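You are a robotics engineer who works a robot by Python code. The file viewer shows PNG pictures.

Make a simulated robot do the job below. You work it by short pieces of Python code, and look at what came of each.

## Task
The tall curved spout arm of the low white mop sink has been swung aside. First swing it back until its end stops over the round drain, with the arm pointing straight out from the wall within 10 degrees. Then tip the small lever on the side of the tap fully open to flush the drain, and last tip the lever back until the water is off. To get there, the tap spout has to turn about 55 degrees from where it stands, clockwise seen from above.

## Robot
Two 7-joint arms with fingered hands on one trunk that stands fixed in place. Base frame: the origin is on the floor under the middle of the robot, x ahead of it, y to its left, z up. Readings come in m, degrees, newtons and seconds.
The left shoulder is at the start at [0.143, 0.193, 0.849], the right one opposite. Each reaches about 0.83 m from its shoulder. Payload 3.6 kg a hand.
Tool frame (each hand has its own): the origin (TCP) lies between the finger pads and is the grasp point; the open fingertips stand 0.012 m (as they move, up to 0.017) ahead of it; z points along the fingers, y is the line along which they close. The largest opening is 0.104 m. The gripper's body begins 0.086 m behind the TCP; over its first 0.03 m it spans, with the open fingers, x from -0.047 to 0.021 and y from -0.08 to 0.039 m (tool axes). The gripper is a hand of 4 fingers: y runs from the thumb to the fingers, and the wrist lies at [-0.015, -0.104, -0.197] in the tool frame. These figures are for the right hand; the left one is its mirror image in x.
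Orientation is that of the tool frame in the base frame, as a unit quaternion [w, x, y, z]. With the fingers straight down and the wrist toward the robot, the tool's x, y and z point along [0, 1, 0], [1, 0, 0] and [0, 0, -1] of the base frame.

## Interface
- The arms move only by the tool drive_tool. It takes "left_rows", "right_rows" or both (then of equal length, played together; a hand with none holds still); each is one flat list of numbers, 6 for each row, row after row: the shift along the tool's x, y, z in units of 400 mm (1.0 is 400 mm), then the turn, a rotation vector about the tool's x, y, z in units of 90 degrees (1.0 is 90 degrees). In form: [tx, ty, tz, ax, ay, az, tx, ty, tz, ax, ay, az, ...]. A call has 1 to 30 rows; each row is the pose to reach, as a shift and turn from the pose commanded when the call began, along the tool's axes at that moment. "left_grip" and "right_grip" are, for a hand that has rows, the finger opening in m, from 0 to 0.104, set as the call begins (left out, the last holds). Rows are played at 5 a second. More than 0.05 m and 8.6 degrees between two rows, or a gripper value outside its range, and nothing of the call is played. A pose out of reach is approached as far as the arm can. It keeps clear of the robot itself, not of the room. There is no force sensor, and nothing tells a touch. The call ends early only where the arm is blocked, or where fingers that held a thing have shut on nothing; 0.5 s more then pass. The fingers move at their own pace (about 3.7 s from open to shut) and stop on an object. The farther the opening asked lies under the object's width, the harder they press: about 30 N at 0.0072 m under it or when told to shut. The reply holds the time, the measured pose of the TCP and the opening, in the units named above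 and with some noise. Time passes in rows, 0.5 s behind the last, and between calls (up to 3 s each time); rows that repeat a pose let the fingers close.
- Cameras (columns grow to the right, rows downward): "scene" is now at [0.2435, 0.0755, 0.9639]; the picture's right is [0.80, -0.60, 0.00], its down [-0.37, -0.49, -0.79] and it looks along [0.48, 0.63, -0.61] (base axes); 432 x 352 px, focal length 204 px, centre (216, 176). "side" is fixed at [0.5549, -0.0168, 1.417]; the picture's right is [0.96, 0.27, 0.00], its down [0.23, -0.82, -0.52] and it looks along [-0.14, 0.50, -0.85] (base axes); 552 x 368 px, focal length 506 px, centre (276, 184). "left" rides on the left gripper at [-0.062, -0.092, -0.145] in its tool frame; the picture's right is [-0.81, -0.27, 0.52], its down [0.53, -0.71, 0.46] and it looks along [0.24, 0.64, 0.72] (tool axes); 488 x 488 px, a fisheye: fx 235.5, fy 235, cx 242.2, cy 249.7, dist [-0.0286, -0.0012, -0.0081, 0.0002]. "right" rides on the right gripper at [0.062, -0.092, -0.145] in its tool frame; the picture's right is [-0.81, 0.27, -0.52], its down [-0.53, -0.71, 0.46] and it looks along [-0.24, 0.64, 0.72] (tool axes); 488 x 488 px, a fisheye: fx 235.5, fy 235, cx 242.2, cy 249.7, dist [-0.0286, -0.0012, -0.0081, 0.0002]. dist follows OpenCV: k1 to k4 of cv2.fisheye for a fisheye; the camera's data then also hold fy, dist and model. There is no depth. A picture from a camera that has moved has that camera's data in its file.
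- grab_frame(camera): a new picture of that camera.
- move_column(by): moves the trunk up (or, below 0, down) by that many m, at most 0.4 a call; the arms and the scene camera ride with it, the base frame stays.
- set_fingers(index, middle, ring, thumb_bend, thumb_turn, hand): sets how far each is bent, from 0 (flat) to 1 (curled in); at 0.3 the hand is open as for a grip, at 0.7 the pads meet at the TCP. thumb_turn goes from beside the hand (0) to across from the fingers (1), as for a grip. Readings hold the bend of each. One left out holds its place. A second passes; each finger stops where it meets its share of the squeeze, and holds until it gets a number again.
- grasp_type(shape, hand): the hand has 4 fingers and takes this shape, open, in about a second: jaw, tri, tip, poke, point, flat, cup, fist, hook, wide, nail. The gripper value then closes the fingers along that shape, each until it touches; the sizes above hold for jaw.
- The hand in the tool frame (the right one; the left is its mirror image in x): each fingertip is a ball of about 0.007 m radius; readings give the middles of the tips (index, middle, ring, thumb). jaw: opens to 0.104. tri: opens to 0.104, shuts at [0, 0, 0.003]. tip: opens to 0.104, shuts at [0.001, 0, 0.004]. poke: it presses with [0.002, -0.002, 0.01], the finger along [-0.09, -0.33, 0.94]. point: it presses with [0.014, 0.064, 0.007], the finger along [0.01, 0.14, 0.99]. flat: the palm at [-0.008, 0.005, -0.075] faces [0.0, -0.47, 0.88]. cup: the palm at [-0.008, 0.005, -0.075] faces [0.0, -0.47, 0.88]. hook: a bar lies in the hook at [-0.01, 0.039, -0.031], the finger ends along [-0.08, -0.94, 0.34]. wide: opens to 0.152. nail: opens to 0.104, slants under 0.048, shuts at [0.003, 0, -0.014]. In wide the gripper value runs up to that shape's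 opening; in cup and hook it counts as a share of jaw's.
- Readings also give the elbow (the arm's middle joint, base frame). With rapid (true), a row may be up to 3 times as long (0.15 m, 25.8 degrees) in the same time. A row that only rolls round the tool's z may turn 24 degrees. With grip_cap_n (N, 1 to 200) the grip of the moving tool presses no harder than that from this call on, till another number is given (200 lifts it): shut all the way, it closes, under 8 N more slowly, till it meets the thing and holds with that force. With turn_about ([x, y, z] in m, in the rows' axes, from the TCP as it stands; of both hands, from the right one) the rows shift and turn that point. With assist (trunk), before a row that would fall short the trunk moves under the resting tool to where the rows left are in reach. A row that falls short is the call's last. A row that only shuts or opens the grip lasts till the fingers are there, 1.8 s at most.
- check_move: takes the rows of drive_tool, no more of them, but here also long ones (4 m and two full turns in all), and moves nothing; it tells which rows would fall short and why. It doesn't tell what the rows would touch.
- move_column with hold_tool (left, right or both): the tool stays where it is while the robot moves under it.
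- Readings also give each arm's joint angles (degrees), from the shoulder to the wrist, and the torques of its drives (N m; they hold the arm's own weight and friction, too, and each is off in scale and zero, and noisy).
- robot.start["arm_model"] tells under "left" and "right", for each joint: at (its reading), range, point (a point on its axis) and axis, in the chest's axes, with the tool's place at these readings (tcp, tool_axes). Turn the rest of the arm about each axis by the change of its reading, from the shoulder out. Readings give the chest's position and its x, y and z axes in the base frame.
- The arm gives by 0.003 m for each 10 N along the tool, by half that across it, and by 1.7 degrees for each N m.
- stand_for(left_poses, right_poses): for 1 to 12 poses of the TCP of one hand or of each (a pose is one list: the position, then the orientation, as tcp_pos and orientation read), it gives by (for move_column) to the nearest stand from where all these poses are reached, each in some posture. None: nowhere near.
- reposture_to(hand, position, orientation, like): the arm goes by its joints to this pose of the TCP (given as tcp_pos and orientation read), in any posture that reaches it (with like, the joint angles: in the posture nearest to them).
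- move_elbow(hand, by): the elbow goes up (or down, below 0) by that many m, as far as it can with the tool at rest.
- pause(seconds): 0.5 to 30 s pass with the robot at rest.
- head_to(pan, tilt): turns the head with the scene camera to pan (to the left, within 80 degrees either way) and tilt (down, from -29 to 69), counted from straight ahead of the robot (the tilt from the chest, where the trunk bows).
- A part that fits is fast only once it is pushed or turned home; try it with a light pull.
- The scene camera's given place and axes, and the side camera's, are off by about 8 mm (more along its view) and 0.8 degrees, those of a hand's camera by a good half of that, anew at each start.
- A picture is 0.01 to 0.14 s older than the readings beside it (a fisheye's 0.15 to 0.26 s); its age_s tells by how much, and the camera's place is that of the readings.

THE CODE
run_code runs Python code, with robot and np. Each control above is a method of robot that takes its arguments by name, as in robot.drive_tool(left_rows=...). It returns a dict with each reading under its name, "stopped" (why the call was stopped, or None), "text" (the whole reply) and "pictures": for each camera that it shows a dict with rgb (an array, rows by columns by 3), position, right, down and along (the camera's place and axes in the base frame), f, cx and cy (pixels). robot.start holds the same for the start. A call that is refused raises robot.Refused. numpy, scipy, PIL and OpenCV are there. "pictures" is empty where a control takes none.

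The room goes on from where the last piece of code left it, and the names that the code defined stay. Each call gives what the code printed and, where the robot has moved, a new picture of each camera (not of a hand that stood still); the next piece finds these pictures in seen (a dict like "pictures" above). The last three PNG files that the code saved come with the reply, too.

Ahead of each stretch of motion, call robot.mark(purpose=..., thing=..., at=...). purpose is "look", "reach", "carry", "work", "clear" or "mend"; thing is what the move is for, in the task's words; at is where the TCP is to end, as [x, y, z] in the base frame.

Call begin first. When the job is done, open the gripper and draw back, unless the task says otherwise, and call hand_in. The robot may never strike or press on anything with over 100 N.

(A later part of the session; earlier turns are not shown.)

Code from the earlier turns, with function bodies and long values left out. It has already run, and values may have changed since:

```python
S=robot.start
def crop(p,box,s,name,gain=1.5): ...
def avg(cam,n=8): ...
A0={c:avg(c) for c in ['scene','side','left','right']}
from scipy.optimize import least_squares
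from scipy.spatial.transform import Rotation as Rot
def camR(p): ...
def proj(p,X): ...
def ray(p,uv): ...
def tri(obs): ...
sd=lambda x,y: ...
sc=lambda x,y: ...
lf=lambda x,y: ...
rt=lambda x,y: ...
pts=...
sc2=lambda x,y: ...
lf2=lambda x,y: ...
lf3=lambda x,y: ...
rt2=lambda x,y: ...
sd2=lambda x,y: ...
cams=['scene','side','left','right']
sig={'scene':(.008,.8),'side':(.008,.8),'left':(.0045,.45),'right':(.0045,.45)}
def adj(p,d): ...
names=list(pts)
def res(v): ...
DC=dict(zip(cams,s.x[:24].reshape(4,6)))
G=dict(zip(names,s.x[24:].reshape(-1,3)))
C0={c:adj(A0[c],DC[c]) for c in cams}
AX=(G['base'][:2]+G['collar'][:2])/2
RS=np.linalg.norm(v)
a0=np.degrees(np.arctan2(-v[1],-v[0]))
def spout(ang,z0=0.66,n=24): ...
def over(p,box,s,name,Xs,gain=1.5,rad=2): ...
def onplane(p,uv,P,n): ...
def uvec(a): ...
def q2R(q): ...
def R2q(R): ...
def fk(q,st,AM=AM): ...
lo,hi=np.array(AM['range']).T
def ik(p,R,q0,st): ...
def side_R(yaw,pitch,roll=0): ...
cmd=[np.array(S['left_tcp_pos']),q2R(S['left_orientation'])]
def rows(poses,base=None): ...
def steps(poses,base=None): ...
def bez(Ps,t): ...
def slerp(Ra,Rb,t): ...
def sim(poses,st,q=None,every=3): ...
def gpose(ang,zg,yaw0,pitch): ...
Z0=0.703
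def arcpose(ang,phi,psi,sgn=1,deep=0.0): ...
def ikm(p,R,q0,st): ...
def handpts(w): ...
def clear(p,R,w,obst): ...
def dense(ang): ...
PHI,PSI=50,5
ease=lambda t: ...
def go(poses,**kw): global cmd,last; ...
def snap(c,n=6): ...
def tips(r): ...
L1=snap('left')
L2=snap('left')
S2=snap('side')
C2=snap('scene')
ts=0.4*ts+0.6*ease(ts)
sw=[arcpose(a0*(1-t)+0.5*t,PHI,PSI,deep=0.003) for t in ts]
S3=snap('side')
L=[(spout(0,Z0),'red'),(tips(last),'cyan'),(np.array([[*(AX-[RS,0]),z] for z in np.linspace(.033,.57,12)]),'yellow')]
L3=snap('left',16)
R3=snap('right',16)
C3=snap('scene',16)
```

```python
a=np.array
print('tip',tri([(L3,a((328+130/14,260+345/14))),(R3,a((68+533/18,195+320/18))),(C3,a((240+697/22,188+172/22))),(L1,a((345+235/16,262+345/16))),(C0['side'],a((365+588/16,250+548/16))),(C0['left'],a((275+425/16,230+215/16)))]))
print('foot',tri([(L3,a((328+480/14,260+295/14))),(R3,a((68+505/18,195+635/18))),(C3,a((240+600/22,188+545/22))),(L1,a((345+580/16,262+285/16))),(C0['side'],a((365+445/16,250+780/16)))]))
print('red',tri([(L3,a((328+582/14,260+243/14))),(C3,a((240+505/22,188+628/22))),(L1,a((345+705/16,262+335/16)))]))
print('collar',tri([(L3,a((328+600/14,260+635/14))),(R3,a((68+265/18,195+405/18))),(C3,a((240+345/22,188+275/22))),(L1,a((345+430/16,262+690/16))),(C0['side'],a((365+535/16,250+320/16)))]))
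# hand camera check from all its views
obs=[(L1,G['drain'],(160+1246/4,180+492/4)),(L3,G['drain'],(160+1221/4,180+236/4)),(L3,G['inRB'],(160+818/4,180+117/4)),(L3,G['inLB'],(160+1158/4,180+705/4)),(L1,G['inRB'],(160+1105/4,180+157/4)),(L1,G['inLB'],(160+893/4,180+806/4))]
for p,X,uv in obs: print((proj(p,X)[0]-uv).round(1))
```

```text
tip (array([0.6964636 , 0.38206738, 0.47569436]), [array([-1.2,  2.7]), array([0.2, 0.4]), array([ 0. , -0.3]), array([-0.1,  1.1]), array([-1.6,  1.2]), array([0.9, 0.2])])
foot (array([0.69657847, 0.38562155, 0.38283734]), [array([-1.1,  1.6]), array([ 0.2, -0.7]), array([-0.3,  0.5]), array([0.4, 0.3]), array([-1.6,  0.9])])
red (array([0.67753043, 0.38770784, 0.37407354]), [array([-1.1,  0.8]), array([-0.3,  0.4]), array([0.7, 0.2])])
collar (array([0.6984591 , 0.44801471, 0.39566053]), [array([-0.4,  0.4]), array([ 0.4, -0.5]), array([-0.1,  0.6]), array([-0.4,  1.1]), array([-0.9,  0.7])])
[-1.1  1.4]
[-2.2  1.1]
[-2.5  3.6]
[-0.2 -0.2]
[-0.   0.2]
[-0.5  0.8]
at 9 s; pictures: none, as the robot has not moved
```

```python
def unadj(p,d):
    q=dict(p); R=Rot.from_rotvec(-d[3:6]).as_matrix()@camR(p); q['right'],q['down'],q['along']=R; q['position']=p['position']-R.T@d[:3]; return q
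V={c:(c,A0[c]) for c in cams}
V['L1']=('left',unadj(L1,DC['left'])); V['L3']=('left',unadj(L3,DC['left']))
l4=lambda x,y:(160+x/4,180+y/4)
pts['drain'].update(L1=l4(1246,492),L3=l4(1221,236))
pts['inRB'].update(L1=l4(1105,157),L3=l4(818,117))
pts['inLB'].update(L1=l4(893,806),L3=l4(1158,705))
pts['end'].update(L1=l4(972,272))
pts['tileB'].update(L1=l4(447,222))
pts['tileA'].update(L1=l4(364,832))
pts['tileF'].update(L1=l4(770,675),L3=l4(952,748))
pts['cornerB'].update(L1=l4(722,785))
pts['ledgeLF'].update(L1=l4(853,808),L3=l4(1132,757))
pts['levtip']=dict(L3=(328+130/14,260+345/14),right=(68+533/18,195+320/18),scene=(240+697/22,188+172/22),L1=(345+235/16,262+345/16),side=(365+588/16,250+548/16),left=(275+425/16,230+215/16))
pts['foot']=dict(L3=(328+480/14,260+295/14),right=(68+505/18,195+635/18),scene=(240+600/22,188+545/22),L1=(345+580/16,262+285/16),side=(365+445/16,250+780/16))
pts['red']=dict(L3=(328+582/14,260+243/14),scene=(240+505/22,188+628/22),L1=(345+705/16,262+335/16))
pts['collar'].update(L3=(328+600/14,260+635/14),L1=(345+430/16,262+690/16))
pts.pop('ledgeRB',None)
def bundle():
    global DC,G,names
    names=list(pts)
    X0=np.array([tri([(V[c][1],np.array(uv)) for c,uv in pts[n].items()])[0] for n in names])
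    def res(v):
        D=dict(zip(cams,v[:24].reshape(4,6))); X=v[24:].reshape(-1,3); r=[]
        C={k:adj(p,D[c]) for k,(c,p) in V.items()}
        for c in cams: r+=list(D[c][:3]/sig[c][0]*1.5)+list(np.degrees(D[c][3:])/sig[c][1]*1.5)
        for n,x in zip(names,X):
            for c,uv in pts[n].items(): r+=list((proj(C[c],x)[0]-uv)/0.5)
        G=dict(zip(names,X))
        def same(ns,ax,s):
            a=np.array([G[n][ax] for n in ns]); return list((a-a.mean())/s)
        r+=same(['inLF','inRF','inLB','inRB'],2,.002)+same(['rod%d'%i for i in range(2,8)],2,.001)+same(['tileA','tileB','tileC','cornerA'],2,.001)+same(['tileD','tileE','tileF','cornerB'],2,.001)
        for ax in (0,1):
            for pr in (['tileA','tileF'],['tileB','tileE'],['tileC','tileD'],['cornerA','cornerB'],['base','collar']): r+=same(pr,ax,.001)
        return np.array(r)
    s=least_squares(res,np.r_[np.zeros(24),X0.ravel()],loss='soft_l1',x_scale=0.01,max_nfev=40)
    DC=dict(zip(cams,s.x[:24].reshape(4,6))); G=dict(zip(names,s.x[24:].reshape(-1,3)))
    for c in cams: print(c,DC[c][:3].round(4),np.degrees(DC[c][3:]).round(2))
    for n in ('drain','base','collar','levtip','foot','red','tileB','tileE'): print(n,G[n].round(4),{c:tuple((proj(adj(V[c][1],DC[V[c][0]]),G[n])[0]-uv).round(1).tolist()) for c,uv in pts[n].items()})
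bundle()
OB=dense(0)
def armclear(q,st):
    J=fk(q,st)[2]
    B=[(*bez([J[1],J[3]],t),.06) for t in np.linspace(0.3,1,5)]+[(*bez([J[3],J[5]],t),r) for t,r in ((.2,.055),(.45,.065),(.55,.07),(.65,.068),(.8,.05),(1,.07))]+[(*J[6],.055)]
    B=np.array(B); return (np.linalg.norm(B[:,None,:3]-OB[None],axis=2).min(1)-B[:,3]-.012).min()
def levR(beta,lx,ly):
    b=np.radians(beta); y=np.array([np.cos(b),np.sin(b),0]); z=np.array([0,0,-1.])
    return Rot.from_rotvec(np.radians([ly,-lx,0])).as_matrix()@np.c_[np.cross(y,z),y,z]
pl=np.array([0.698,0.386,0.465])
for beta,lx,ly in [(45,10,15),(45,15,25),(30,15,25),(20,15,35),(0,15,45),(60,20,15)]:
    R=levR(beta,lx,ly); print(beta,lx,ly,np.round(clear(pl,R,0.035,OB),3),'rod in tool',R[2].round(2),'rot',round(np.degrees(Rot.from_matrix(cmd[1].T@R).magnitude())))
    for q0 in ([26,80,48,96,116,-80,-20],[60,40,0,80,60,-40,20],[70,10,0,70,0,-50,60]):
        q,e=ikm(pl,R,np.array(q0,float),last); J=fk(q,last)[2]; print('   ',q.round(0),round(e,1),J[3].round(2),J[5].round(2),round(armclear(q,last),3))
```

```text
scene [-0.0071  0.002   0.0089] [ 0.1   0.77 -0.14]
side [-0.0056  0.0024 -0.0021] [-0.25 -0.37 -0.32]
left [ 0.0041 -0.0001  0.003 ] [0.29 0.16 0.24]
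right [ 0.0009  0.0029 -0.0058] [-0.24 -0.07  0.1 ]
drain [0.4752 0.4544 0.0191] {'side': (0.1, -0.0), 'scene': (0.1, 0.2), 'left': (0.1, 0.4), 'right': (0.2, 0.4), 'L1': (-0.4, 0.7), 'L3': (-0.7, 0.0)}
base [0.6953 0.4525 0.3119] {'side': (0.3, -0.0), 'scene': (0.3, 0.6), 'left': (0.6, -0.5), 'right': (-0.2, -0.1)}
collar [0.6968 0.4508 0.3904] {'side': (-0.0, -0.5), 'scene': (0.3, 0.5), 'left': (-0.2, -0.5), 'right': (0.1, -0.5), 'L3': (1.0, -0.7), 'L1': (0.1, 0.6)}
levtip [0.6966 0.3844 0.4706] {'L3': (-0.2, 1.8), 'right': (0.2, 0.1), 'scene': (-0.0, -0.3), 'L1': (-0.1, 0.4), 'side': (-0.6, 1.0), 'left': (0.3, 0.1)}
foot [0.6967 0.3885 0.3782] {'L3': (-0.2, 0.9), 'right': (0.1, -1.2), 'scene': (-0.3, 0.1), 'L1': (0.2, -0.2), 'side': (-0.6, 0.2)}
red [0.6777 0.3908 0.3694] {'L3': (-0.3, 0.3), 'scene': (-0.3, -0.1), 'L1': (0.4, -0.2)}
tileB [0.7515 0.2995 0.6547] {'scene': (0.2, -0.2), 'right': (-0.1, 0.2), 'side': (-0.1, -0.0), 'L1': (-0.1, -0.0)}
tileE [0.7509 0.2991 0.3199] {'left': (0.9, -0.2), 'right': (-0.1, 0.2), 'scene': (-0.2, -0.3), 'side': (0.5, -0.1)}
45 10 15 [0.001 0.015 0.125] rod in tool [ 0.06  0.3  -0.95] rot 130
    [ 72.  24. -16.  79. -19. -70.  58.] 0.0 [0.3  0.31 0.6 ] [0.58 0.28 0.62] 0.081
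    [ 72.  25. -17.  79. -18. -70.  60.] 0.0 [0.3  0.32 0.61] [0.58 0.28 0.62] 0.079
    [ 70.  19.  -8.  79. -24. -68.  53.] 0.0 [0.29 0.29 0.59] [0.58 0.28 0.62] 0.091
45 15 25 [0.009 0.019 0.121] rod in tool [ 0.12  0.47 -0.87] rot 127
    [ 69.  22. -18.  78. -34. -67.  65.] 0.0 [0.28 0.3  0.59] [0.57 0.25 0.59] 0.102
    [ 70.  24. -21.  78. -33. -68.  67.] 0.0 [0.29 0.31 0.6 ] [0.57 0.25 0.59] 0.098
    [ 68.  17. -11.  78. -38. -64.  61.] 0.0 [0.28 0.28 0.58] [0.57 0.25 0.59] 0.111
30 15 25 [0.01  0.014 0.122] rod in tool [ 0.24  0.43 -0.87] rot 112
    [ 65.  19.  -9.  82. -29. -56.  43.] 0.0 [0.27 0.29 0.58] [0.56 0.27 0.6 ] 0.094
    [ 66.  25. -16.  82. -26. -59.  49.] 0.0 [0.27 0.31 0.59] [0.56 0.27 0.6 ] 0.086
    [ 65.  22. -12.  82. -28. -58.  46.] 0.0 [0.27 0.3  0.59] [0.56 0.27 0.6 ] 0.09
20 15 35 [0.016 0.012 0.122] rod in tool [ 0.45  0.42 -0.79] rot 101
    [ 64.  21. -13.  82. -34. -54.  36.] 0.0 [0.26 0.3  0.58] [0.55 0.26 0.58] 0.099
    [ 66.  26. -21.  82. -31. -57.  42.] 0.0 [0.27 0.32 0.59] [0.55 0.26 0.58] 0.09
    [ 65.  24. -18.  82. -32. -56.  40.] 0.0 [0.27 0.31 0.59] [0.55 0.26 0.58] 0.093
0 15 45 [0.029 0.011 0.127] rod in tool [ 0.7   0.23 -0.68] rot 83
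    [ 71.  35. -34.  82. -21. -57.  28.] 0.1 [0.28 0.36 0.62] [0.55 0.27 0.58] 0.072
    [ 67.  30. -25.  82. -24. -55.  21.] 0.0 [0.27 0.34 0.6 ] [0.55 0.27 0.58] 0.082
    [ 67.  31. -26.  82. -24. -55.  21.] 0.0 [0.27 0.34 0.6 ] [0.55 0.27 0.58] 0.081
60 20 15 [0.008 0.028 0.123] rod in tool [-0.17  0.39 -0.91] rot 144
    [ 69.  20. -13.  79. -31. -69.  79.] 0.0 [0.29 0.29 0.59] [0.57 0.26 0.6 ] 0.101
    [ 69.  21. -15.  79. -30. -70.  80.] 0.0 [0.29 0.3  0.59] [0.57 0.26 0.6 ] 0.098
    [ 68.  13.  -5.  79. -37. -66.  73.] 0.0 [0.29 0.26 0.58] [0.57 0.26 0.6 ] 0.112
at 9 s; pictures: none, as the robot has not moved
```

```python
Rl=levR(8,20,45); pl=np.array([0.697,0.386,0.457])
print(Rl.round(2),np.round(clear(pl,Rl,0.04,OB),3))
pre=pl+np.array([-0.008,-0.035,0.030])
p0,R0=cmd
back=p0-0.052*R0[:,2]
seg1=[(p0-d*R0[:,2],R0) for d in (0.008,0.026,0.05)]
ts=np.linspace(0,1,200)
ctrl=[seg1[-1][0],seg1[-1][0]-0.04*R0[:,2]+[0,-0.03,0],[0.53,0.27,0.86],[0.62,0.28,0.60],pre+[-0.012,-0.04,0.04],pre]
Pp=np.array([bez(ctrl,t) for t in ts]); sL=np.r_[0,np.cumsum(np.linalg.norm(np.diff(Pp,axis=0),axis=1))]
N=17; w=np.r_[0.6,0.75,0.9,np.ones(N-7),0.85,0.65,0.45,0.22]; f=np.cumsum(w)/w.sum()
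seg2=[(np.array([np.interp(x*sL[-1],sL,Pp[:,k]) for k in range(3)]),slerp(R0,Rl,x*1.05)) for x in f]
path=seg1+seg2; print(steps(path))
q=np.array(last['left_joint angles'])
for p,R in path:
    q,e=ik(p,R,q,last); J=fk(q,last)[2]
    print(p.round(3),np.round(clear(p,R,0.045,OB),3),round(armclear(q,last),3),q.round(0),round(e,1),J[3].round(2),J[5].round(2))
print(robot.check_move(left_rows=rows(path+[(pl,Rl)]))['text'])
```

```text
[[-0.26  0.92  0.31]
 [ 0.72 -0.03  0.69]
 [ 0.64  0.4  -0.65]] [0.026 0.014 0.114]
(np.float64(0.03396201662431384), np.float64(6.470060972476394))
[0.522 0.449 0.787] [0.006 0.196 0.45 ] 0.107 [ 27.  80.  49.  97. 115. -82. -95.] 0.0 [0.15 0.5  0.81] [0.4  0.53 0.95]
[0.511 0.447 0.801] [0.012 0.207 0.464] 0.123 [ 27.  79.  52.  98. 115. -85. -93.] 0.0 [0.15 0.5  0.81] [0.39 0.53 0.97]
[0.495 0.445 0.819] [0.03  0.223 0.482] 0.146 [ 29.  78.  56. 100. 115. -89. -90.] 0.0 [0.15 0.5  0.81] [0.37 0.53 0.99]
[0.49  0.428 0.828] [0.036 0.226 0.492] 0.154 [ 29.  77.  58. 106. 113. -87. -82.] 0.0 [0.15 0.5  0.8 ] [0.36 0.51 0.99]
[0.494 0.403 0.831] [0.039 0.221 0.495] 0.153 [ 29.  75.  58. 113. 109. -83. -73.] 0.0 [0.14 0.5  0.79] [0.35 0.47 0.99]
[0.504 0.376 0.822] [0.043 0.209 0.487] 0.145 [ 28.  75.  56. 121. 102. -75. -63.] 0.0 [0.14 0.5  0.79] [0.35 0.44 0.98]
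[0.52  0.352 0.804] [0.053 0.192 0.469] 0.131 [ 26.  75.  52. 128.  92. -67. -51.] 0.0 [0.14 0.5  0.79] [0.36 0.4  0.95]
[0.536 0.334 0.78 ] [0.068 0.174 0.446] 0.119 [ 24.  76.  46. 133.  78. -60. -37.] 0.0 [0.14 0.5  0.79] [0.37 0.37 0.92]
[0.552 0.321 0.753] [0.086 0.157 0.418] 0.11 [ 23.  80.  37. 137.  61. -54. -20.] 0.0 [0.15 0.5  0.81] [0.38 0.34 0.89]
[0.569 0.312 0.725] [0.1   0.141 0.389] 0.105 [ 18.  88.  29. 138.  41. -49.   4.] 0.0 [0.17 0.5  0.84] [0.39 0.31 0.85]
[0.585 0.307 0.695] [0.115 0.125 0.358] 0.106 [  4.  99.  31. 137.  20. -50.  31.] 0.0 [0.2  0.5  0.88] [0.4  0.29 0.82]
[0.6   0.304 0.665] [0.125 0.11  0.327] 0.112 [ -9. 108.  35. 134.   7. -57.  50.] 0.0 [0.25 0.48 0.9 ] [0.41 0.27 0.78]
[0.616 0.303 0.635] [0.129 0.096 0.296] 0.096 [-20. 116.  39. 130.   1. -65.  62.] 0.0 [0.29 0.46 0.89] [0.43 0.25 0.75]
[0.631 0.305 0.605] [0.12  0.082 0.265] 0.082 [-29. 123.  41. 124.  -1. -72.  71.] 0.0 [0.33 0.44 0.88] [0.45 0.24 0.71]
[0.647 0.309 0.575] [0.109 0.068 0.234] 0.074 [-36. 129.  44. 116.  -0. -77.  78.] 0.0 [0.36 0.42 0.86] [0.47 0.23 0.68]
[0.662 0.317 0.546] [0.096 0.051 0.203] 0.071 [-42. 134.  46. 108.   1. -80.  84.] 0.0 [0.38 0.4  0.84] [0.49 0.22 0.65]
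[0.674 0.327 0.521] [0.083 0.037 0.178] 0.067 [-47. 137.  48. 100.   3. -81.  88.] 0.0 [0.39 0.39 0.82] [0.51 0.21 0.62]
[0.682 0.337 0.504] [0.071 0.027 0.16 ] 0.066 [-51. 140.  50.  94.   4. -81.  91.] 0.0 [0.39 0.38 0.8 ] [0.52 0.21 0.6 ]
[0.687 0.346 0.492] [0.063 0.022 0.148] 0.064 [-52. 140.  49.  90.   3. -79.  92.] 0.0 [0.39 0.37 0.8 ] [0.53 0.22 0.59]
[0.689 0.351 0.487] [0.058 0.02  0.143] 0.063 [-53. 140.  49.  89.   3. -78.  93.] 0.0 [0.39 0.37 0.79] [0.53 0.23 0.58]
every row is in reach
left fingertips at the last pose, as now bent (base frame): [[0.706, 0.387, 0.453], [0.703, 0.397, 0.464], [0.702, 0.407, 0.48], [0.68, 0.39, 0.448]]
at 9 s; pictures: scene, side
```

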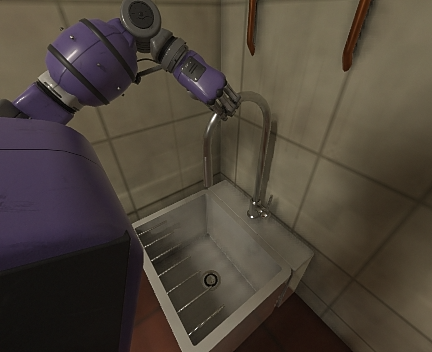

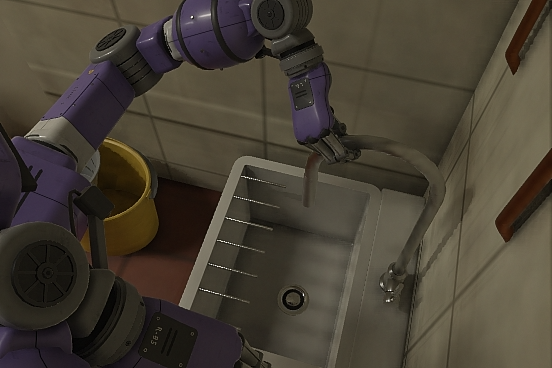

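```python
C0={c:adj(A0[c],DC[c]) for c in cams}
T0=(np.array(S['left_tcp_pos']),q2R(S['left_orientation']))
for n,s1,s2 in [('iPIP',(705,265),(765,478)),('iDIP',(748,412),(806,556)),('mPIP',(742,220),(877,415)),('itip',(742,488),(845,587)),('thIP',(205,415),(350,425)),('thtip',(192,555),(350,460))]:
    X,e=tri([(C0['scene'],np.array((100+s1[0]/8,s1[1]/8))),(C0['side'],np.array((150+s2[0]/6,s2[1]/6)))]); print(n,((X-T0[0])@T0[1]).round(3),e)
def swivel(p,R,st,q0):
    out=[]; q=np.array(q0,float)
    for ze in np.linspace(.6,.9,11):
        def f(x):
            a,b,J=fk(x,st); return np.r_[(a-p)*1000,Rot.from_matrix(R.T@b).as_rotvec()*300,(J[3,2]-ze)*100,(x-q)*0.005]
        s=least_squares(f,np.clip(q,lo+.01,hi-.01),bounds=(lo,hi),max_nfev=25); q=s.x
        if np.linalg.norm(s.fun[:6])<3: out.append((round(float(fk(q,st)[2][3,2]),2),round(float(armclear(q,st)),3)))
    return out
for p,R in [path[9],path[13],path[16],(pl,Rl),(pl+[-0.06,0,-0.025],levR(8,35,45))]: print(p.round(2),swivel(p,R,last,[65,30,-25,82,-24,-55,21]))
```

```text
iPIP [-0.016  0.045 -0.034] [array([-0.1,  0. ]), array([0.1, 0. ])]
iDIP [-0.013  0.054 -0.009] [array([-0.2, -0.1]), array([0.2, 0.2])]
mPIP [ 0.002  0.065 -0.04 ] [array([-0.1, -0. ]), array([0.1, 0.1])]
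itip [-0.003  0.059  0.008] [array([1. , 0.8]), array([-0.7, -1.3])]
thIP [-0.009 -0.053 -0.016] [array([-0.1,  0. ]), array([0.1, 0. ])]
thtip [ 0.001 -0.059  0.007] [array([-0.2, -0. ]), array([0.2, 0.1])]
[0.57 0.31 0.72] [(0.6, 0.105), (0.63, 0.105), (0.66, 0.105), (0.69, 0.105), (0.72, 0.105), (0.75, 0.105), (0.78, 0.105), (0.81, 0.105), (0.84, 0.105), (0.85, 0.105), (0.85, 0.105)]
[0.63 0.3  0.61] [(0.6, 0.127), (0.63, 0.116), (0.66, 0.106), (0.69, 0.097), (0.72, 0.09), (0.75, 0.084), (0.78, 0.08), (0.81, 0.078), (0.84, 0.078), (0.87, 0.081), (0.9, 0.085)]
[0.67 0.33 0.52] [(0.6, 0.119), (0.63, 0.103), (0.66, 0.092), (0.69, 0.082), (0.72, 0.074), (0.75, 0.069), (0.78, 0.064), (0.81, 0.066), (0.84, 0.076), (0.85, 0.084), (0.85, 0.085)]
[0.7  0.39 0.46] [(0.6, 0.087), (0.63, 0.073), (0.66, 0.062), (0.69, 0.054), (0.72, 0.051), (0.75, 0.049), (0.78, 0.055), (0.8, 0.065), (0.8, 0.065), (0.8, 0.065), (0.8, 0.065)]
[0.64 0.39 0.43] [(0.6, 0.106), (0.63, 0.099), (0.66, 0.085), (0.69, 0.073), (0.72, 0.065), (0.75, 0.065), (0.75, 0.065), (0.75, 0.065), (0.75, 0.065), (0.75, 0.065), (0.75, 0.065)]
at 9 s; pictures: none, as the robot has not moved
```

```python
Rl=levR(8,22,45); pl=np.array([0.697,0.385,0.454])
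pre=pl+np.array([-0.012,-0.030,0.025])
ctrl=[seg1[-1][0],seg1[-1][0]-0.04*R0[:,2]+[0,-0.03,0],[0.53,0.27,0.86],[0.62,0.28,0.60],pre+[-0.015,-0.04,0.04],pre]
Pp=np.array([bez(ctrl,t) for t in ts]); sL=np.r_[0,np.cumsum(np.linalg.norm(np.diff(Pp,axis=0),axis=1))]
seg2=[(np.array([np.interp(x*sL[-1],sL,Pp[:,k]) for k in range(3)]),slerp(R0,Rl,x*1.05)) for x in f]
robot.mark(purpose='clear',thing='spout arm',at=[float(x) for x in cmd[0]])
r=go([tuple(cmd)],left_grip=0.048)
if r['left_gripper_width']>0.04:
    robot.mark(purpose='reach',thing='lever',at=[float(x) for x in pl])
    r=go(seg1+seg2)
```

```text
stopped None t 10.6 pos [0.5277 0.4517 0.7806] err mm [ 0.5  2.2 -0.5] deg [0.02 0.45 0.11]
left_gripper_width 0.0481
left_bend [0.52, 0.52, 0.52, 0.52, 1.0]
left_fingertips [[-0.006, 0.0306, 0.0035], [0.0109, 0.0314, 0.0039], [0.0291, 0.0317, 0.0], [-0.0001, -0.0314, 0.003]]
left_joint angles [26.2, 80.2, 47.9, 96.7, 115.7, -80.3, -96.4]
left_joint torques [6.11, 12.52, 5.47, 0.71, 0.37, 0.62, 0.02]
left_elbow [0.152, 0.5019, 0.8114]
chest position [0.1299, -0.0007, 0.8642]
stopped None t 14.8 pos [0.6842 0.3568 0.4776] err mm [-0.8  1.8 -1.4] deg [ 0.12  0.07 -0.35]
left_gripper_width 0.0481
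left_bend [0.52, 0.52, 0.52, 0.52, 1.0]
left_fingertips [[-0.006, 0.0306, 0.0035], [0.0109, 0.0314, 0.0039], [0.0291, 0.0317, 0.0], [-0.0001, -0.0314, 0.003]]
left_joint angles [-53.1, 141.2, 46.0, 88.3, 0.6, -78.5, 97.4]
left_joint torques [15.51, -0.43, 3.17, -0.42, -0.82, -0.64, 0.08]
left_elbow [0.3945, 0.374, 0.788]
chest position [0.13, -0.0006, 0.864]
at 15 s; pictures: scene, left, side
```

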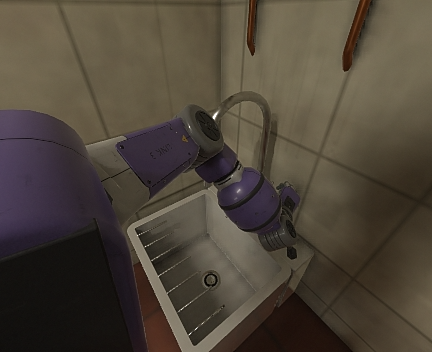

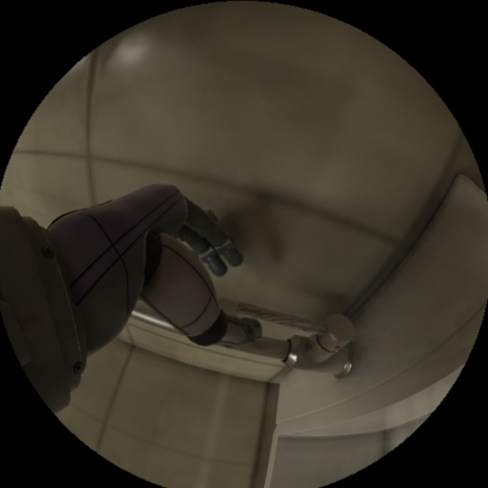

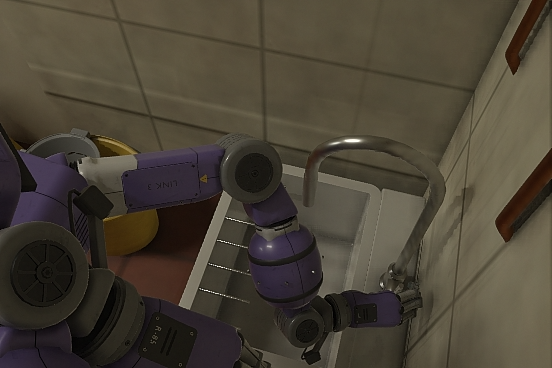

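```python
L4r=avg('left',12); L4=adj(L4r,DC['left']); S4=snap('side')
L=[(np.array([G['levtip'],G['foot'],G['red'],G['collar'],G['base'],G['tileE'],G['tileB']]),'yellow'),(tips(last),'cyan')]
over(L4,(190,220,410,400),5,'a.png',L,2.2)
crop(L4,(225,285,365,385),9,'b.png',2.4)
over(S4,(340,240,450,340),9,'c.png',L,2)
```

```text
at 15 s; pictures: a.png, b.png, c.png
```

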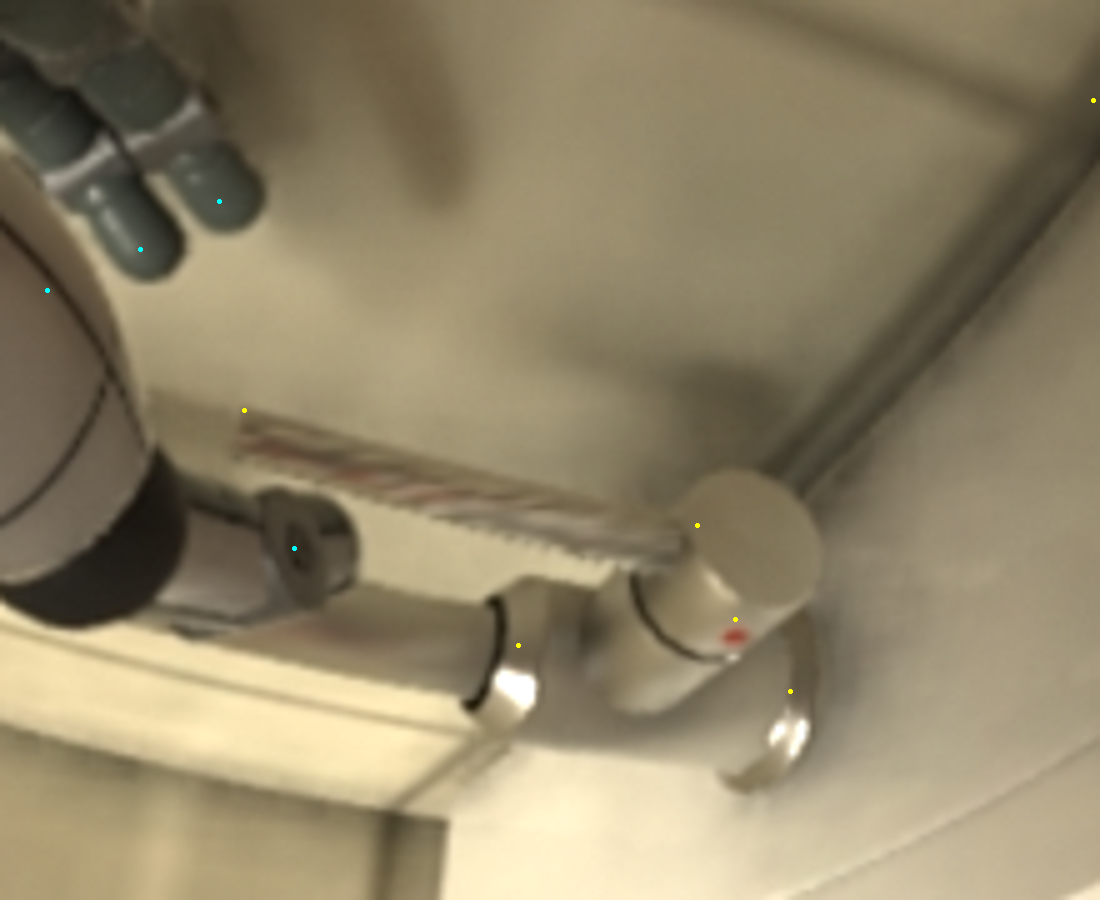

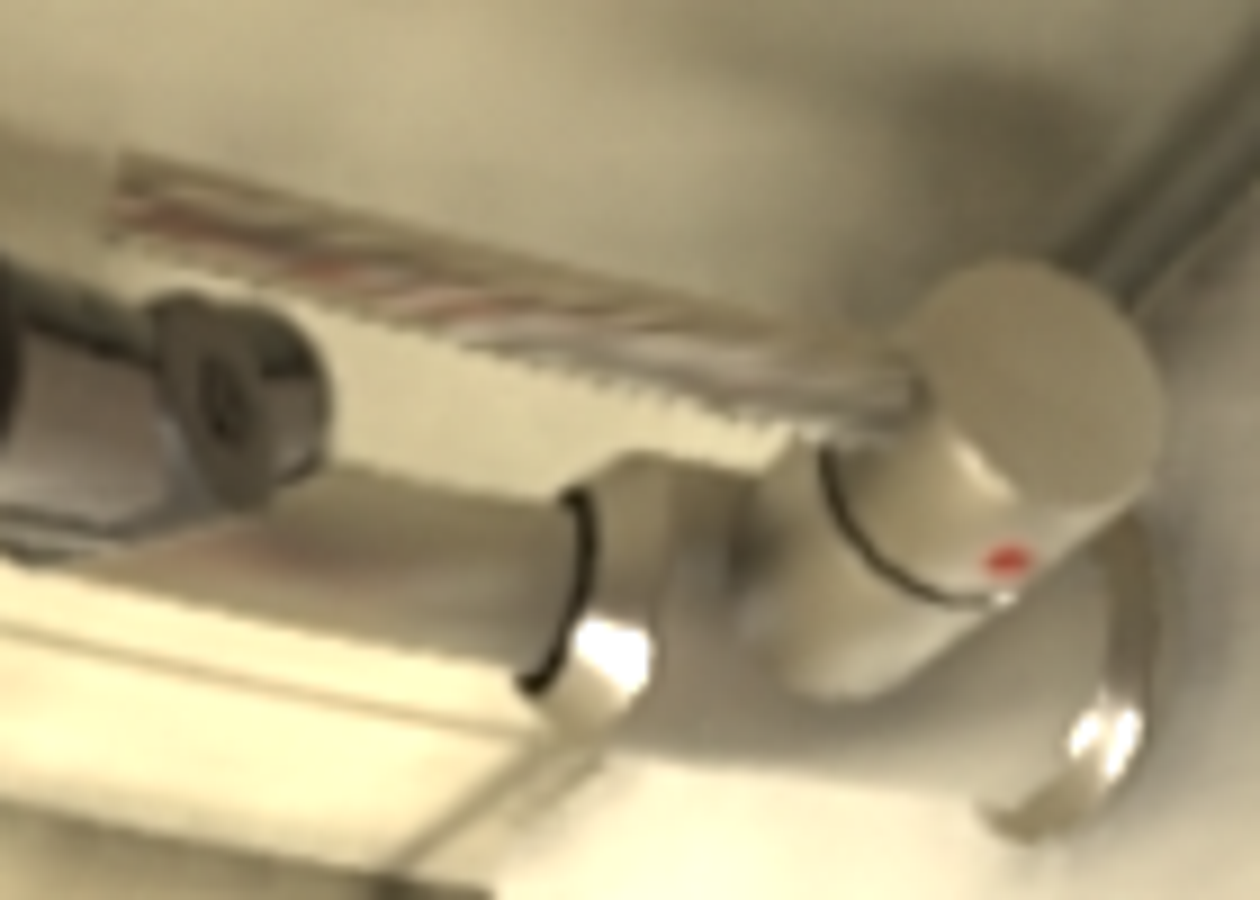

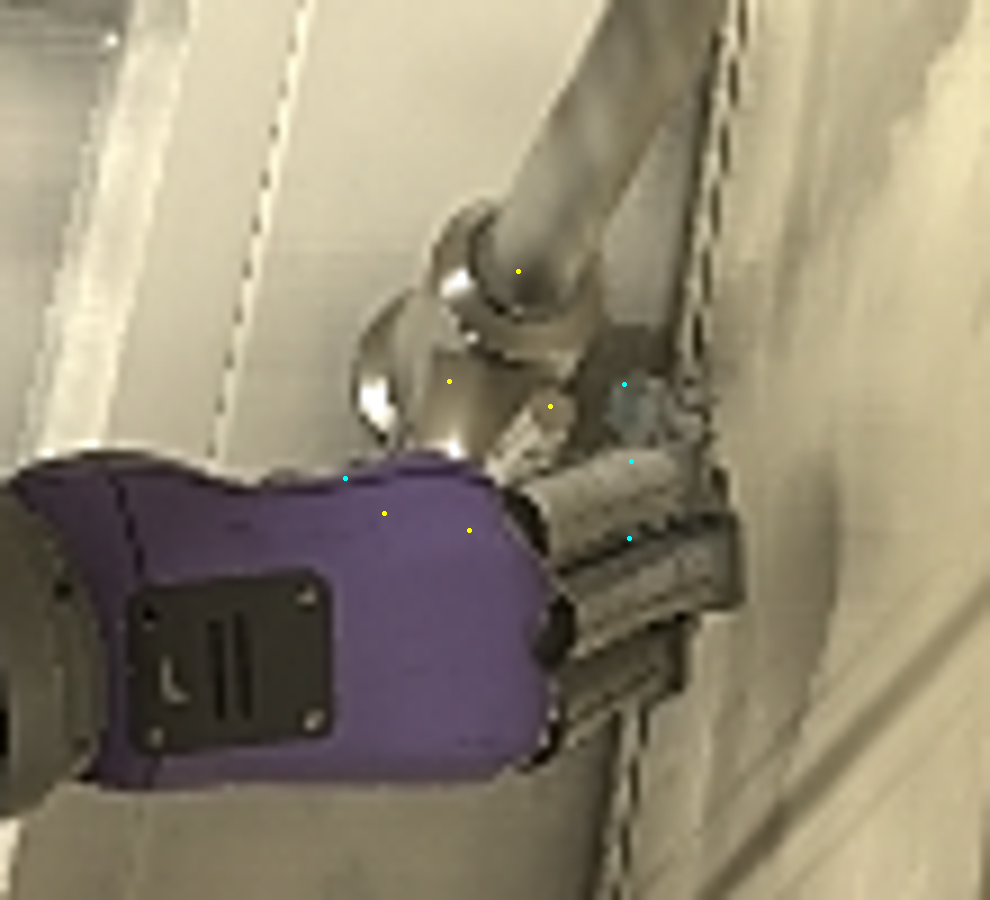

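```python
V['L4']=('left',L4r)
b9=lambda x,y:(225+x/9,285+y/9)
pts['levtip']['L4']=b9(125,203); pts['foot']['L4']=b9(890,395); pts['red']['L4']=b9(1008,561); pts['collar']['L4']=b9(560,590)
pts['tileE']['L4']=(190+1075/5,220+120/5); pts['tileB']['L4']=(88,158); pts['ledgeLF']['L4']=(277,423.5)
bundle()
L4=adj(L4r,DC['left'])
print(proj(L4,tips(last)),[(190+224/5,220+192/5),(190+147/5,220+243/5)])
for n,uv in (('tip',b9(115,200)),('mid',b9(500,305)),('foot',b9(890,395)),('capcentre',b9(1035,385))):
    print(n,[onplane(L4,uv,np.array([x,0,0]),np.array([1,0,0])).round(4) for x in (0.693,0.695,0.697)])
```

```text
scene [-0.0069  0.0056  0.0085] [-0.03  0.93 -0.1 ]
side [-0.0133  0.0049 -0.0017] [-0.36 -0.59 -0.11]
left [ 0.0093 -0.0039  0.0007] [0.64 0.48 0.04]
right [ 0.0006  0.0077 -0.005 ] [-0.44  0.05  0.04]
drain [0.4743 0.4566 0.0144] {'side': (0.2, -0.0), 'scene': (0.1, 0.2), 'left': (0.0, 0.1), 'right': (0.2, 0.3), 'L1': (-0.3, 0.8), 'L3': (-0.1, -0.2)}
base [0.6923 0.452  0.313 ] {'side': (0.1, -0.0), 'scene': (0.4, 0.4), 'left': (0.7, -0.6), 'right': (-0.1, -0.2)}
collar [0.6934 0.4497 0.394 ] {'side': (-0.1, -0.7), 'scene': (0.5, -0.0), 'left': (-0.3, -0.8), 'right': (0.1, -1.0), 'L3': (-0.1, -1.6), 'L1': (-0.5, 1.0), 'L4': (0.5, 1.0)}
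levtip [0.6951 0.3851 0.4664] {'L3': (0.3, 1.5), 'right': (0.2, 0.4), 'scene': (-0.1, 0.1), 'L1': (0.1, 0.8), 'side': (-0.2, 1.4), 'left': (0.1, 1.0), 'L4': (-0.2, -0.5)}
foot [0.6938 0.3881 0.3796] {'L3': (-0.8, 0.1), 'right': (0.1, -1.4), 'scene': (-0.2, -0.1), 'L1': (-0.1, 0.2), 'side': (-0.7, 0.0), 'L4': (0.2, 0.0)}
red [0.6774 0.3918 0.3637] {'L3': (0.3, 0.1), 'scene': (-0.3, 0.4), 'L1': (0.5, -0.1), 'L4': (-0.2, -0.3)}
tileB [0.7486 0.2994 0.6527] {'scene': (-0.0, 0.0), 'right': (-0.4, 0.3), 'side': (0.0, -0.0), 'L1': (-0.2, 1.3), 'L4': (-0.1, -0.6)}
tileE [0.7482 0.2996 0.3207] {'left': (0.8, -0.3), 'right': (-0.2, 0.1), 'scene': (-0.1, -0.6), 'side': (0.4, -0.5), 'L4': (0.3, -0.1)}
[[229.12424276 263.3094445 ]
 [213.91562912 272.63328551]
 [195.71019567 280.69752255]
 [243.03925568 332.16689716]] [(234.8, 258.4), (219.4, 268.6)]
tip [array([0.693 , 0.3826, 0.4674]), array([0.695 , 0.3855, 0.4672]), array([0.697 , 0.3884, 0.4669])]
mid [array([0.693 , 0.3849, 0.4267]), array([0.695 , 0.3878, 0.4258]), array([0.697 , 0.3907, 0.4248])]
foot [array([0.693 , 0.387 , 0.3805]), array([0.695 , 0.39  , 0.3788]), array([0.697 , 0.3929, 0.377 ])]
capcentre [array([0.693 , 0.3802, 0.3658]), array([0.695 , 0.383 , 0.3638]), array([0.697 , 0.3859, 0.3618])]
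at 15 s; pictures: none, as the robot has not moved
```

```python
tp=tips(last)
known=[('L4',tp[0],(190+224/5,220+192/5),0.7),('L4',tp[1],(190+147/5,220+243/5),0.7),('side',tp[0],(340+640/9,240+408/9),0.7)]
def bundle2():
    global DC,G,names,DV
    names=list(pts); lv=['left','L1','L3','L4']
    X0=np.array([G[n] for n in names])
    def res(v):
        D=dict(zip(cams,v[:24].reshape(4,6))); E=dict(zip(lv,v[24:48].reshape(4,6))); X=v[48:].reshape(-1,3); r=[]
        Cn={k:adj(p,D[c]) for k,(c,p) in V.items()}
        C={k:(adj(p,E[k]) if k in E else p) for k,p in Cn.items()}
        for c in cams: r+=list(D[c][:3]/sig[c][0]*1.5)+list(np.degrees(D[c][3:])/sig[c][1]*1.5)
        for k in lv: r+=list(E[k][:3]/.001)+list(np.degrees(E[k][3:])/.2)
        for k,x,uv,sg in known: r+=list((proj(Cn[k],x)[0]-uv)/sg)
        n0=len(r)
        for n,x in zip(names,X):
            for c,uv in pts[n].items(): r+=list((proj(C[c],x)[0]-uv)/(1.2 if c=='L4' else 0.7))
        G=dict(zip(names,X))
        def same(ns,ax,s):
            a=np.array([G[n][ax] for n in ns]); return list((a-a.mean())/s)
        r+=same(['inLF','inRF','inLB','inRB'],2,.002)+same(['rod%d'%i for i in range(2,8)],2,.001)+same(['tileA','tileB','tileC','cornerA'],2,.001)+same(['tileD','tileE','tileF','cornerB'],2,.001)
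        for ax in (0,1):
            for pr in (['tileA','tileF'],['tileB','tileE'],['tileC','tileD'],['cornerA','cornerB'],['base','collar']): r+=same(pr,ax,.001)
        return np.array(r)
    s=least_squares(res,np.r_[np.zeros(48),X0.ravel()],x_scale=0.01,max_nfev=20)
    DC=dict(zip(cams,s.x[:24].reshape(4,6))); DV=dict(zip(lv,s.x[24:48].reshape(4,6))); G=dict(zip(names,s.x[48:].reshape(-1,3)))
    for c in cams: print(c,DC[c][:3].round(4),np.degrees(DC[c][3:]).round(2))
    for c in lv: print(c,DV[c][:3].round(4),np.degrees(DV[c][3:]).round(2))
    for n in ('drain','base','collar','levtip','foot','red','tileB','tileE'): print(n,G[n].round(4))
    for k,x,uv,sg in known: print((proj(adj(V[k][1],DC[V[k][0]]),x)[0]-uv).round(1))
bundle2()
L4=adj(L4r,DC['left'])
for n,uv in (('tip',b9(115,200)),('mid',b9(500,305)),('foot',b9(890,395)),('capcentre',b9(1035,385))):
    print(n,[onplane(L4,uv,np.array([x,0,0]),np.array([1,0,0])).round(4) for x in (0.693,0.695,0.697)])
```

```text
scene [-0.0072  0.0051  0.0035] [ 0.24  0.49 -0.25]
side [-0.0054  0.009  -0.006 ] [-0.27 -0.31 -0.96]
left [ 0.004   0.0008 -0.0017] [-0.03  0.12  0.4 ]
right [ 0.005   0.0051 -0.0053] [ 0.07 -0.2   0.09]
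left [0.0006 0.0002 0.0008] [ 0.01 -0.36 -0.17]
L1 [ 0.0001 -0.0018 -0.0002] [-0.45 -0.06 -0.05]
L3 [ 0.0001 -0.0006  0.0014] [-0.03  0.47  0.42]
L4 [ 0.0033 -0.0048 -0.0015] [-0.56 -0.54 -0.05]
drain [0.4725 0.4453 0.0202]
base [0.6949 0.4439 0.3092]
collar [0.6958 0.4427 0.3915]
levtip [0.6962 0.3776 0.467 ]
foot [0.6945 0.3801 0.379 ]
red [0.6777 0.3841 0.3649]
tileB [0.7504 0.2922 0.6539]
tileE [0.7495 0.2913 0.3184]
[-0.8  2. ]
[-0.8  1.1]
[-0.   9.3]
tip [array([0.693 , 0.3888, 0.47  ]), array([0.695 , 0.3916, 0.4698]), array([0.697 , 0.3944, 0.4695])]
mid [array([0.693 , 0.3907, 0.4282]), array([0.695 , 0.3935, 0.4273]), array([0.697 , 0.3964, 0.4263])]
foot [array([0.693 , 0.3923, 0.3808]), array([0.695 , 0.3952, 0.3791]), array([0.697 , 0.3981, 0.3774])]
capcentre [array([0.693 , 0.3853, 0.3657]), array([0.695 , 0.3881, 0.3637]), array([0.697 , 0.3908, 0.3618])]
at 15 s; pictures: none, as the robot has not moved
```

```python
known[2]=('side',tp[2],(340+638/9,240+405/9),1.0)
bundle2()
L4=adj(L4r,DC['left'])
for n,uv in (('tip',b9(115,200)),('mid',b9(500,305)),('foot',b9(890,395)),('capcentre',b9(1035,385))):
    print(n,[onplane(L4,uv,np.array([x,0,0]),np.array([1,0,0])).round(4) for x in (0.693,0.695,0.697)])
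print(tri([(L4,np.array(b9(115,200))),(adj(A0['side'],DC['side']),np.array((340+555/9,240+408/9)))]))
```

```text
scene [-0.0088  0.0009  0.0087] [ 0.01  0.89 -0.14]
side [-0.0058  0.001   0.0007] [-0.36 -0.28 -0.3 ]
left [0.0033 0.0007 0.0008] [0.38 0.17 0.25]
right [ 0.0004  0.002  -0.0057] [-0.25  0.18  0.12]
left [-0.0002 -0.0001  0.0003] [-0.02  0.05 -0.04]
L1 [-0.      0.0009 -0.0002] [-0.   -0.01 -0.16]
L3 [ 0.0007 -0.      0.0002] [ 0.25 -0.    0.41]
L4 [-0.0001 -0.0016 -0.0003] [-0.18  0.04 -0.1 ]
drain [0.472  0.4557 0.0278]
base [0.6914 0.4537 0.3176]
collar [0.6927 0.4523 0.3971]
levtip [0.6938 0.3871 0.4717]
foot [0.6927 0.3905 0.3833]
red [0.6764 0.3939 0.3687]
tileB [0.7474 0.3015 0.6578]
tileE [0.7467 0.3016 0.3253]
[0.1 0.5]
[-0.1 -0.2]
[-0.2 -0.2]
tip [array([0.693 , 0.3906, 0.4706]), array([0.695 , 0.3934, 0.4704]), array([0.697 , 0.3963, 0.4701])]
mid [array([0.693 , 0.3927, 0.4289]), array([0.695 , 0.3956, 0.428 ]), array([0.697 , 0.3985, 0.427 ])]
foot [array([0.693 , 0.3946, 0.3816]), array([0.695 , 0.3975, 0.3799]), array([0.697 , 0.4005, 0.3781])]
capcentre [array([0.693 , 0.3876, 0.3665]), array([0.695 , 0.3904, 0.3645]), array([0.697 , 0.3932, 0.3626])]
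(array([0.69351022, 0.38897707, 0.47044921]), [array([ 0.6, -1.3]), array([-0.5, -0.6])])
at 15 s; pictures: none, as the robot has not moved
```

```python
PV=np.array([0.693,0.392,0.367])
pl=np.array([0.693,0.3895,0.449])-0.002*Rl[:,2]
path=[(bez([cmd[0],[0.692,0.370,0.466],pl],t),Rl) for t in (0.25,0.6,0.87,1)]
robot.mark(purpose='reach',thing='lever',at=[float(x) for x in pl])
r=go(path,left_grip=0.036)
def rod(th,rs=np.linspace(0.016,0.104,8)):
    t=np.radians(th); return np.array([PV+[-r*np.sin(t),-0.03*r,r*np.cos(t)] for r in rs])
L5=snap('left'); S5=snap('side')
L=[(rod(0),'yellow'),(tips(last),'cyan')]
over(L5,(180,220,380,380),5,'a.png',L,2.2)
over(S5,(340,240,450,340),9,'c.png',L,2)
```

```text
stopped None t 16.1 pos [0.6926 0.3897 0.4507] err mm [0.3 1.6 0.4] deg [ 0.12  0.07 -0.35]
left_gripper_width 0.0346
left_bend [0.56, 0.56, 0.56, 0.57, 1.0]
left_fingertips [[-0.0063, 0.0247, 0.0042], [0.0107, 0.0249, 0.0045], [0.0278, 0.0246, -0.0003], [-0.0001, -0.0242, 0.0029]]
left_joint angles [-56.8, 141.2, 45.2, 79.7, -2.0, -72.0, 100.9]
left_joint torques [14.84, -1.61, 3.17, -1.19, -0.7, -0.7, 0.06]
left_elbow [0.3892, 0.3715, 0.7756]
chest position [0.13, -0.0007, 0.864]
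at 16 s; pictures: scene, left, side, a.png, c.png
```

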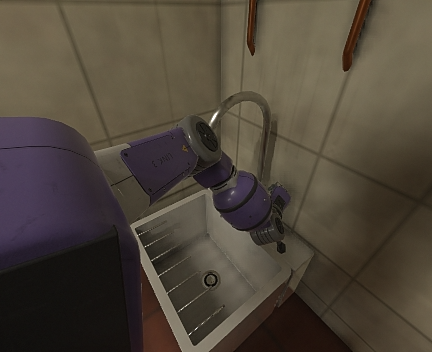

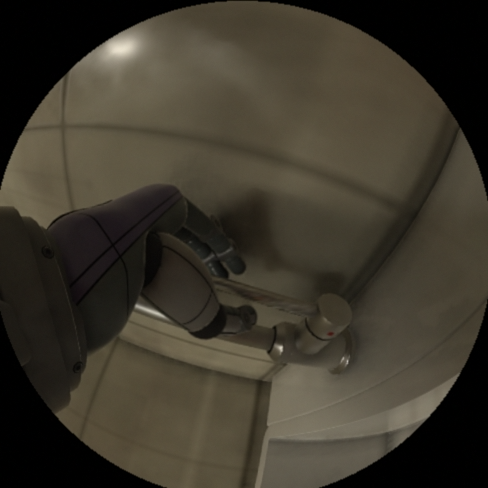

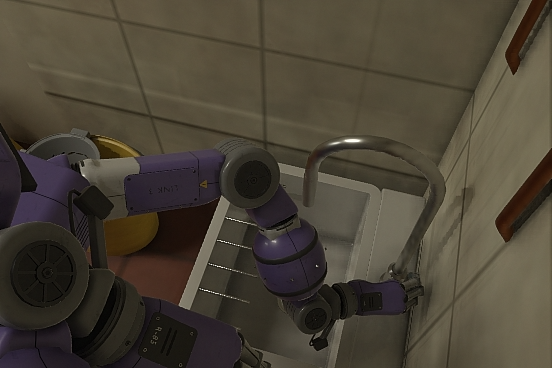

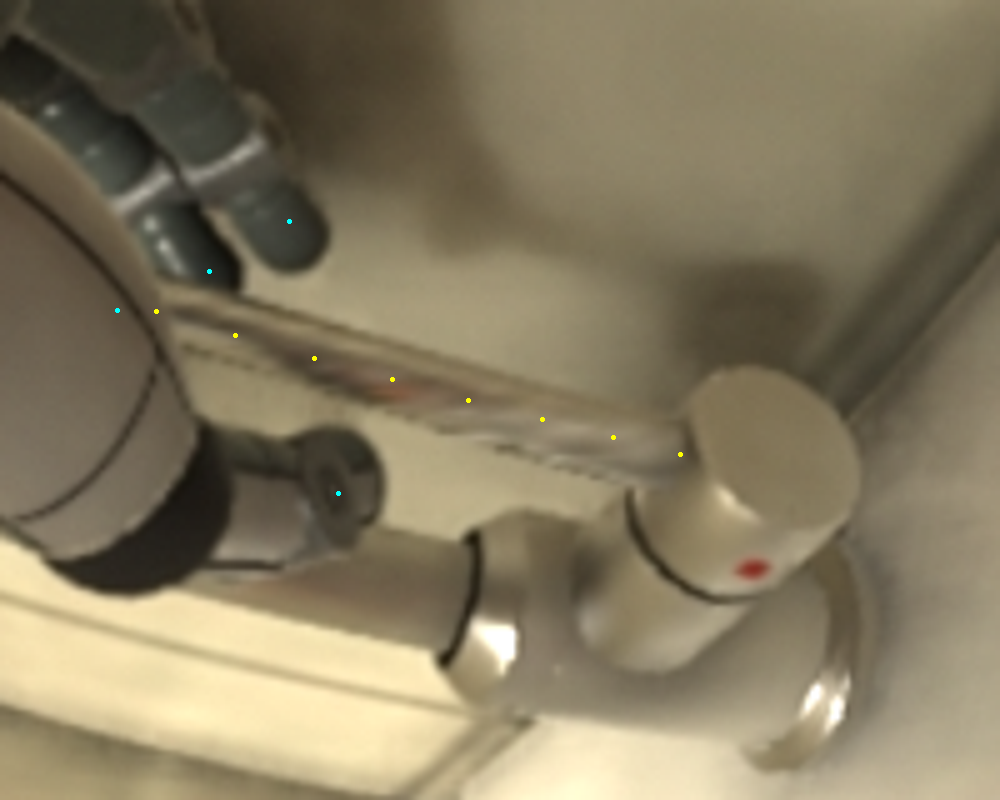

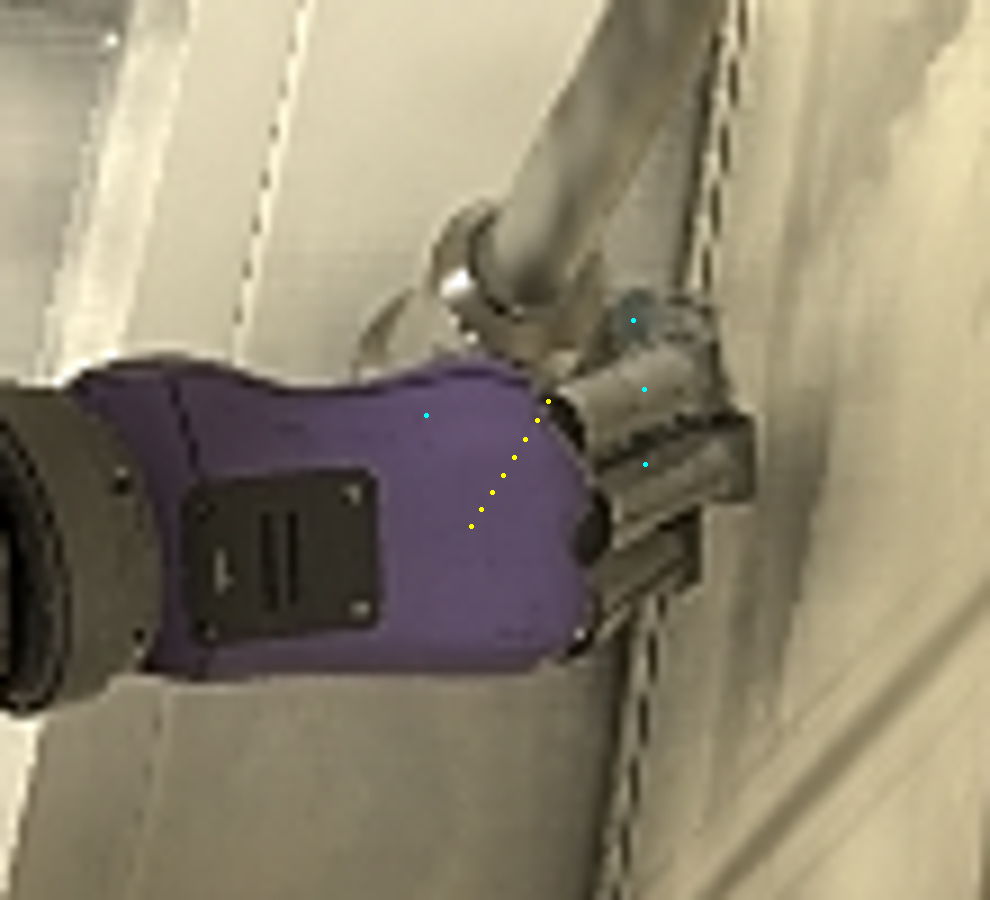

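```python
r=go([tuple(cmd)],left_grip=0.0,grip_cap_n=10)
def look(ths=(0,),box=(180,220,380,400)):
    global Lc,Sc,Rc
    Lc=snap('left'); Sc=snap('side'); Rc=snap('right')
    L=[(rod(t),'yellow') for t in ths]+[(tips(last),'cyan')]
    over(Lc,box,5,'a.png',L,2.2)
    over(Sc,(270,170,450,350),5,'b.png',L,2)
look()
```

```text
stopped None t 18.2 pos [0.6934 0.3908 0.4498] err mm [ 1.1  2.7 -0.5] deg [ 0.12  0.07 -0.35]
left_gripper_width 0.0033
left_bend [0.69, 0.71, 0.71, 0.67, 1.0]
left_fingertips [[-0.0055, 0.0078, 0.0041], [0.0114, 0.006, 0.0028], [0.028, 0.0019, -0.0002], [0.0006, -0.0111, 0.0026]]
left_joint angles [-56.8, 141.2, 45.2, 79.7, -2.1, -72.0, 100.9]
left_joint torques [15.77, -0.32, 3.76, -0.96, -0.91, -0.44, 0.14]
left_elbow [0.3892, 0.3715, 0.7756]
chest position [0.1301, -0.0006, 0.864]
at 18 s; pictures: scene, left, side, a.png, b.png
```

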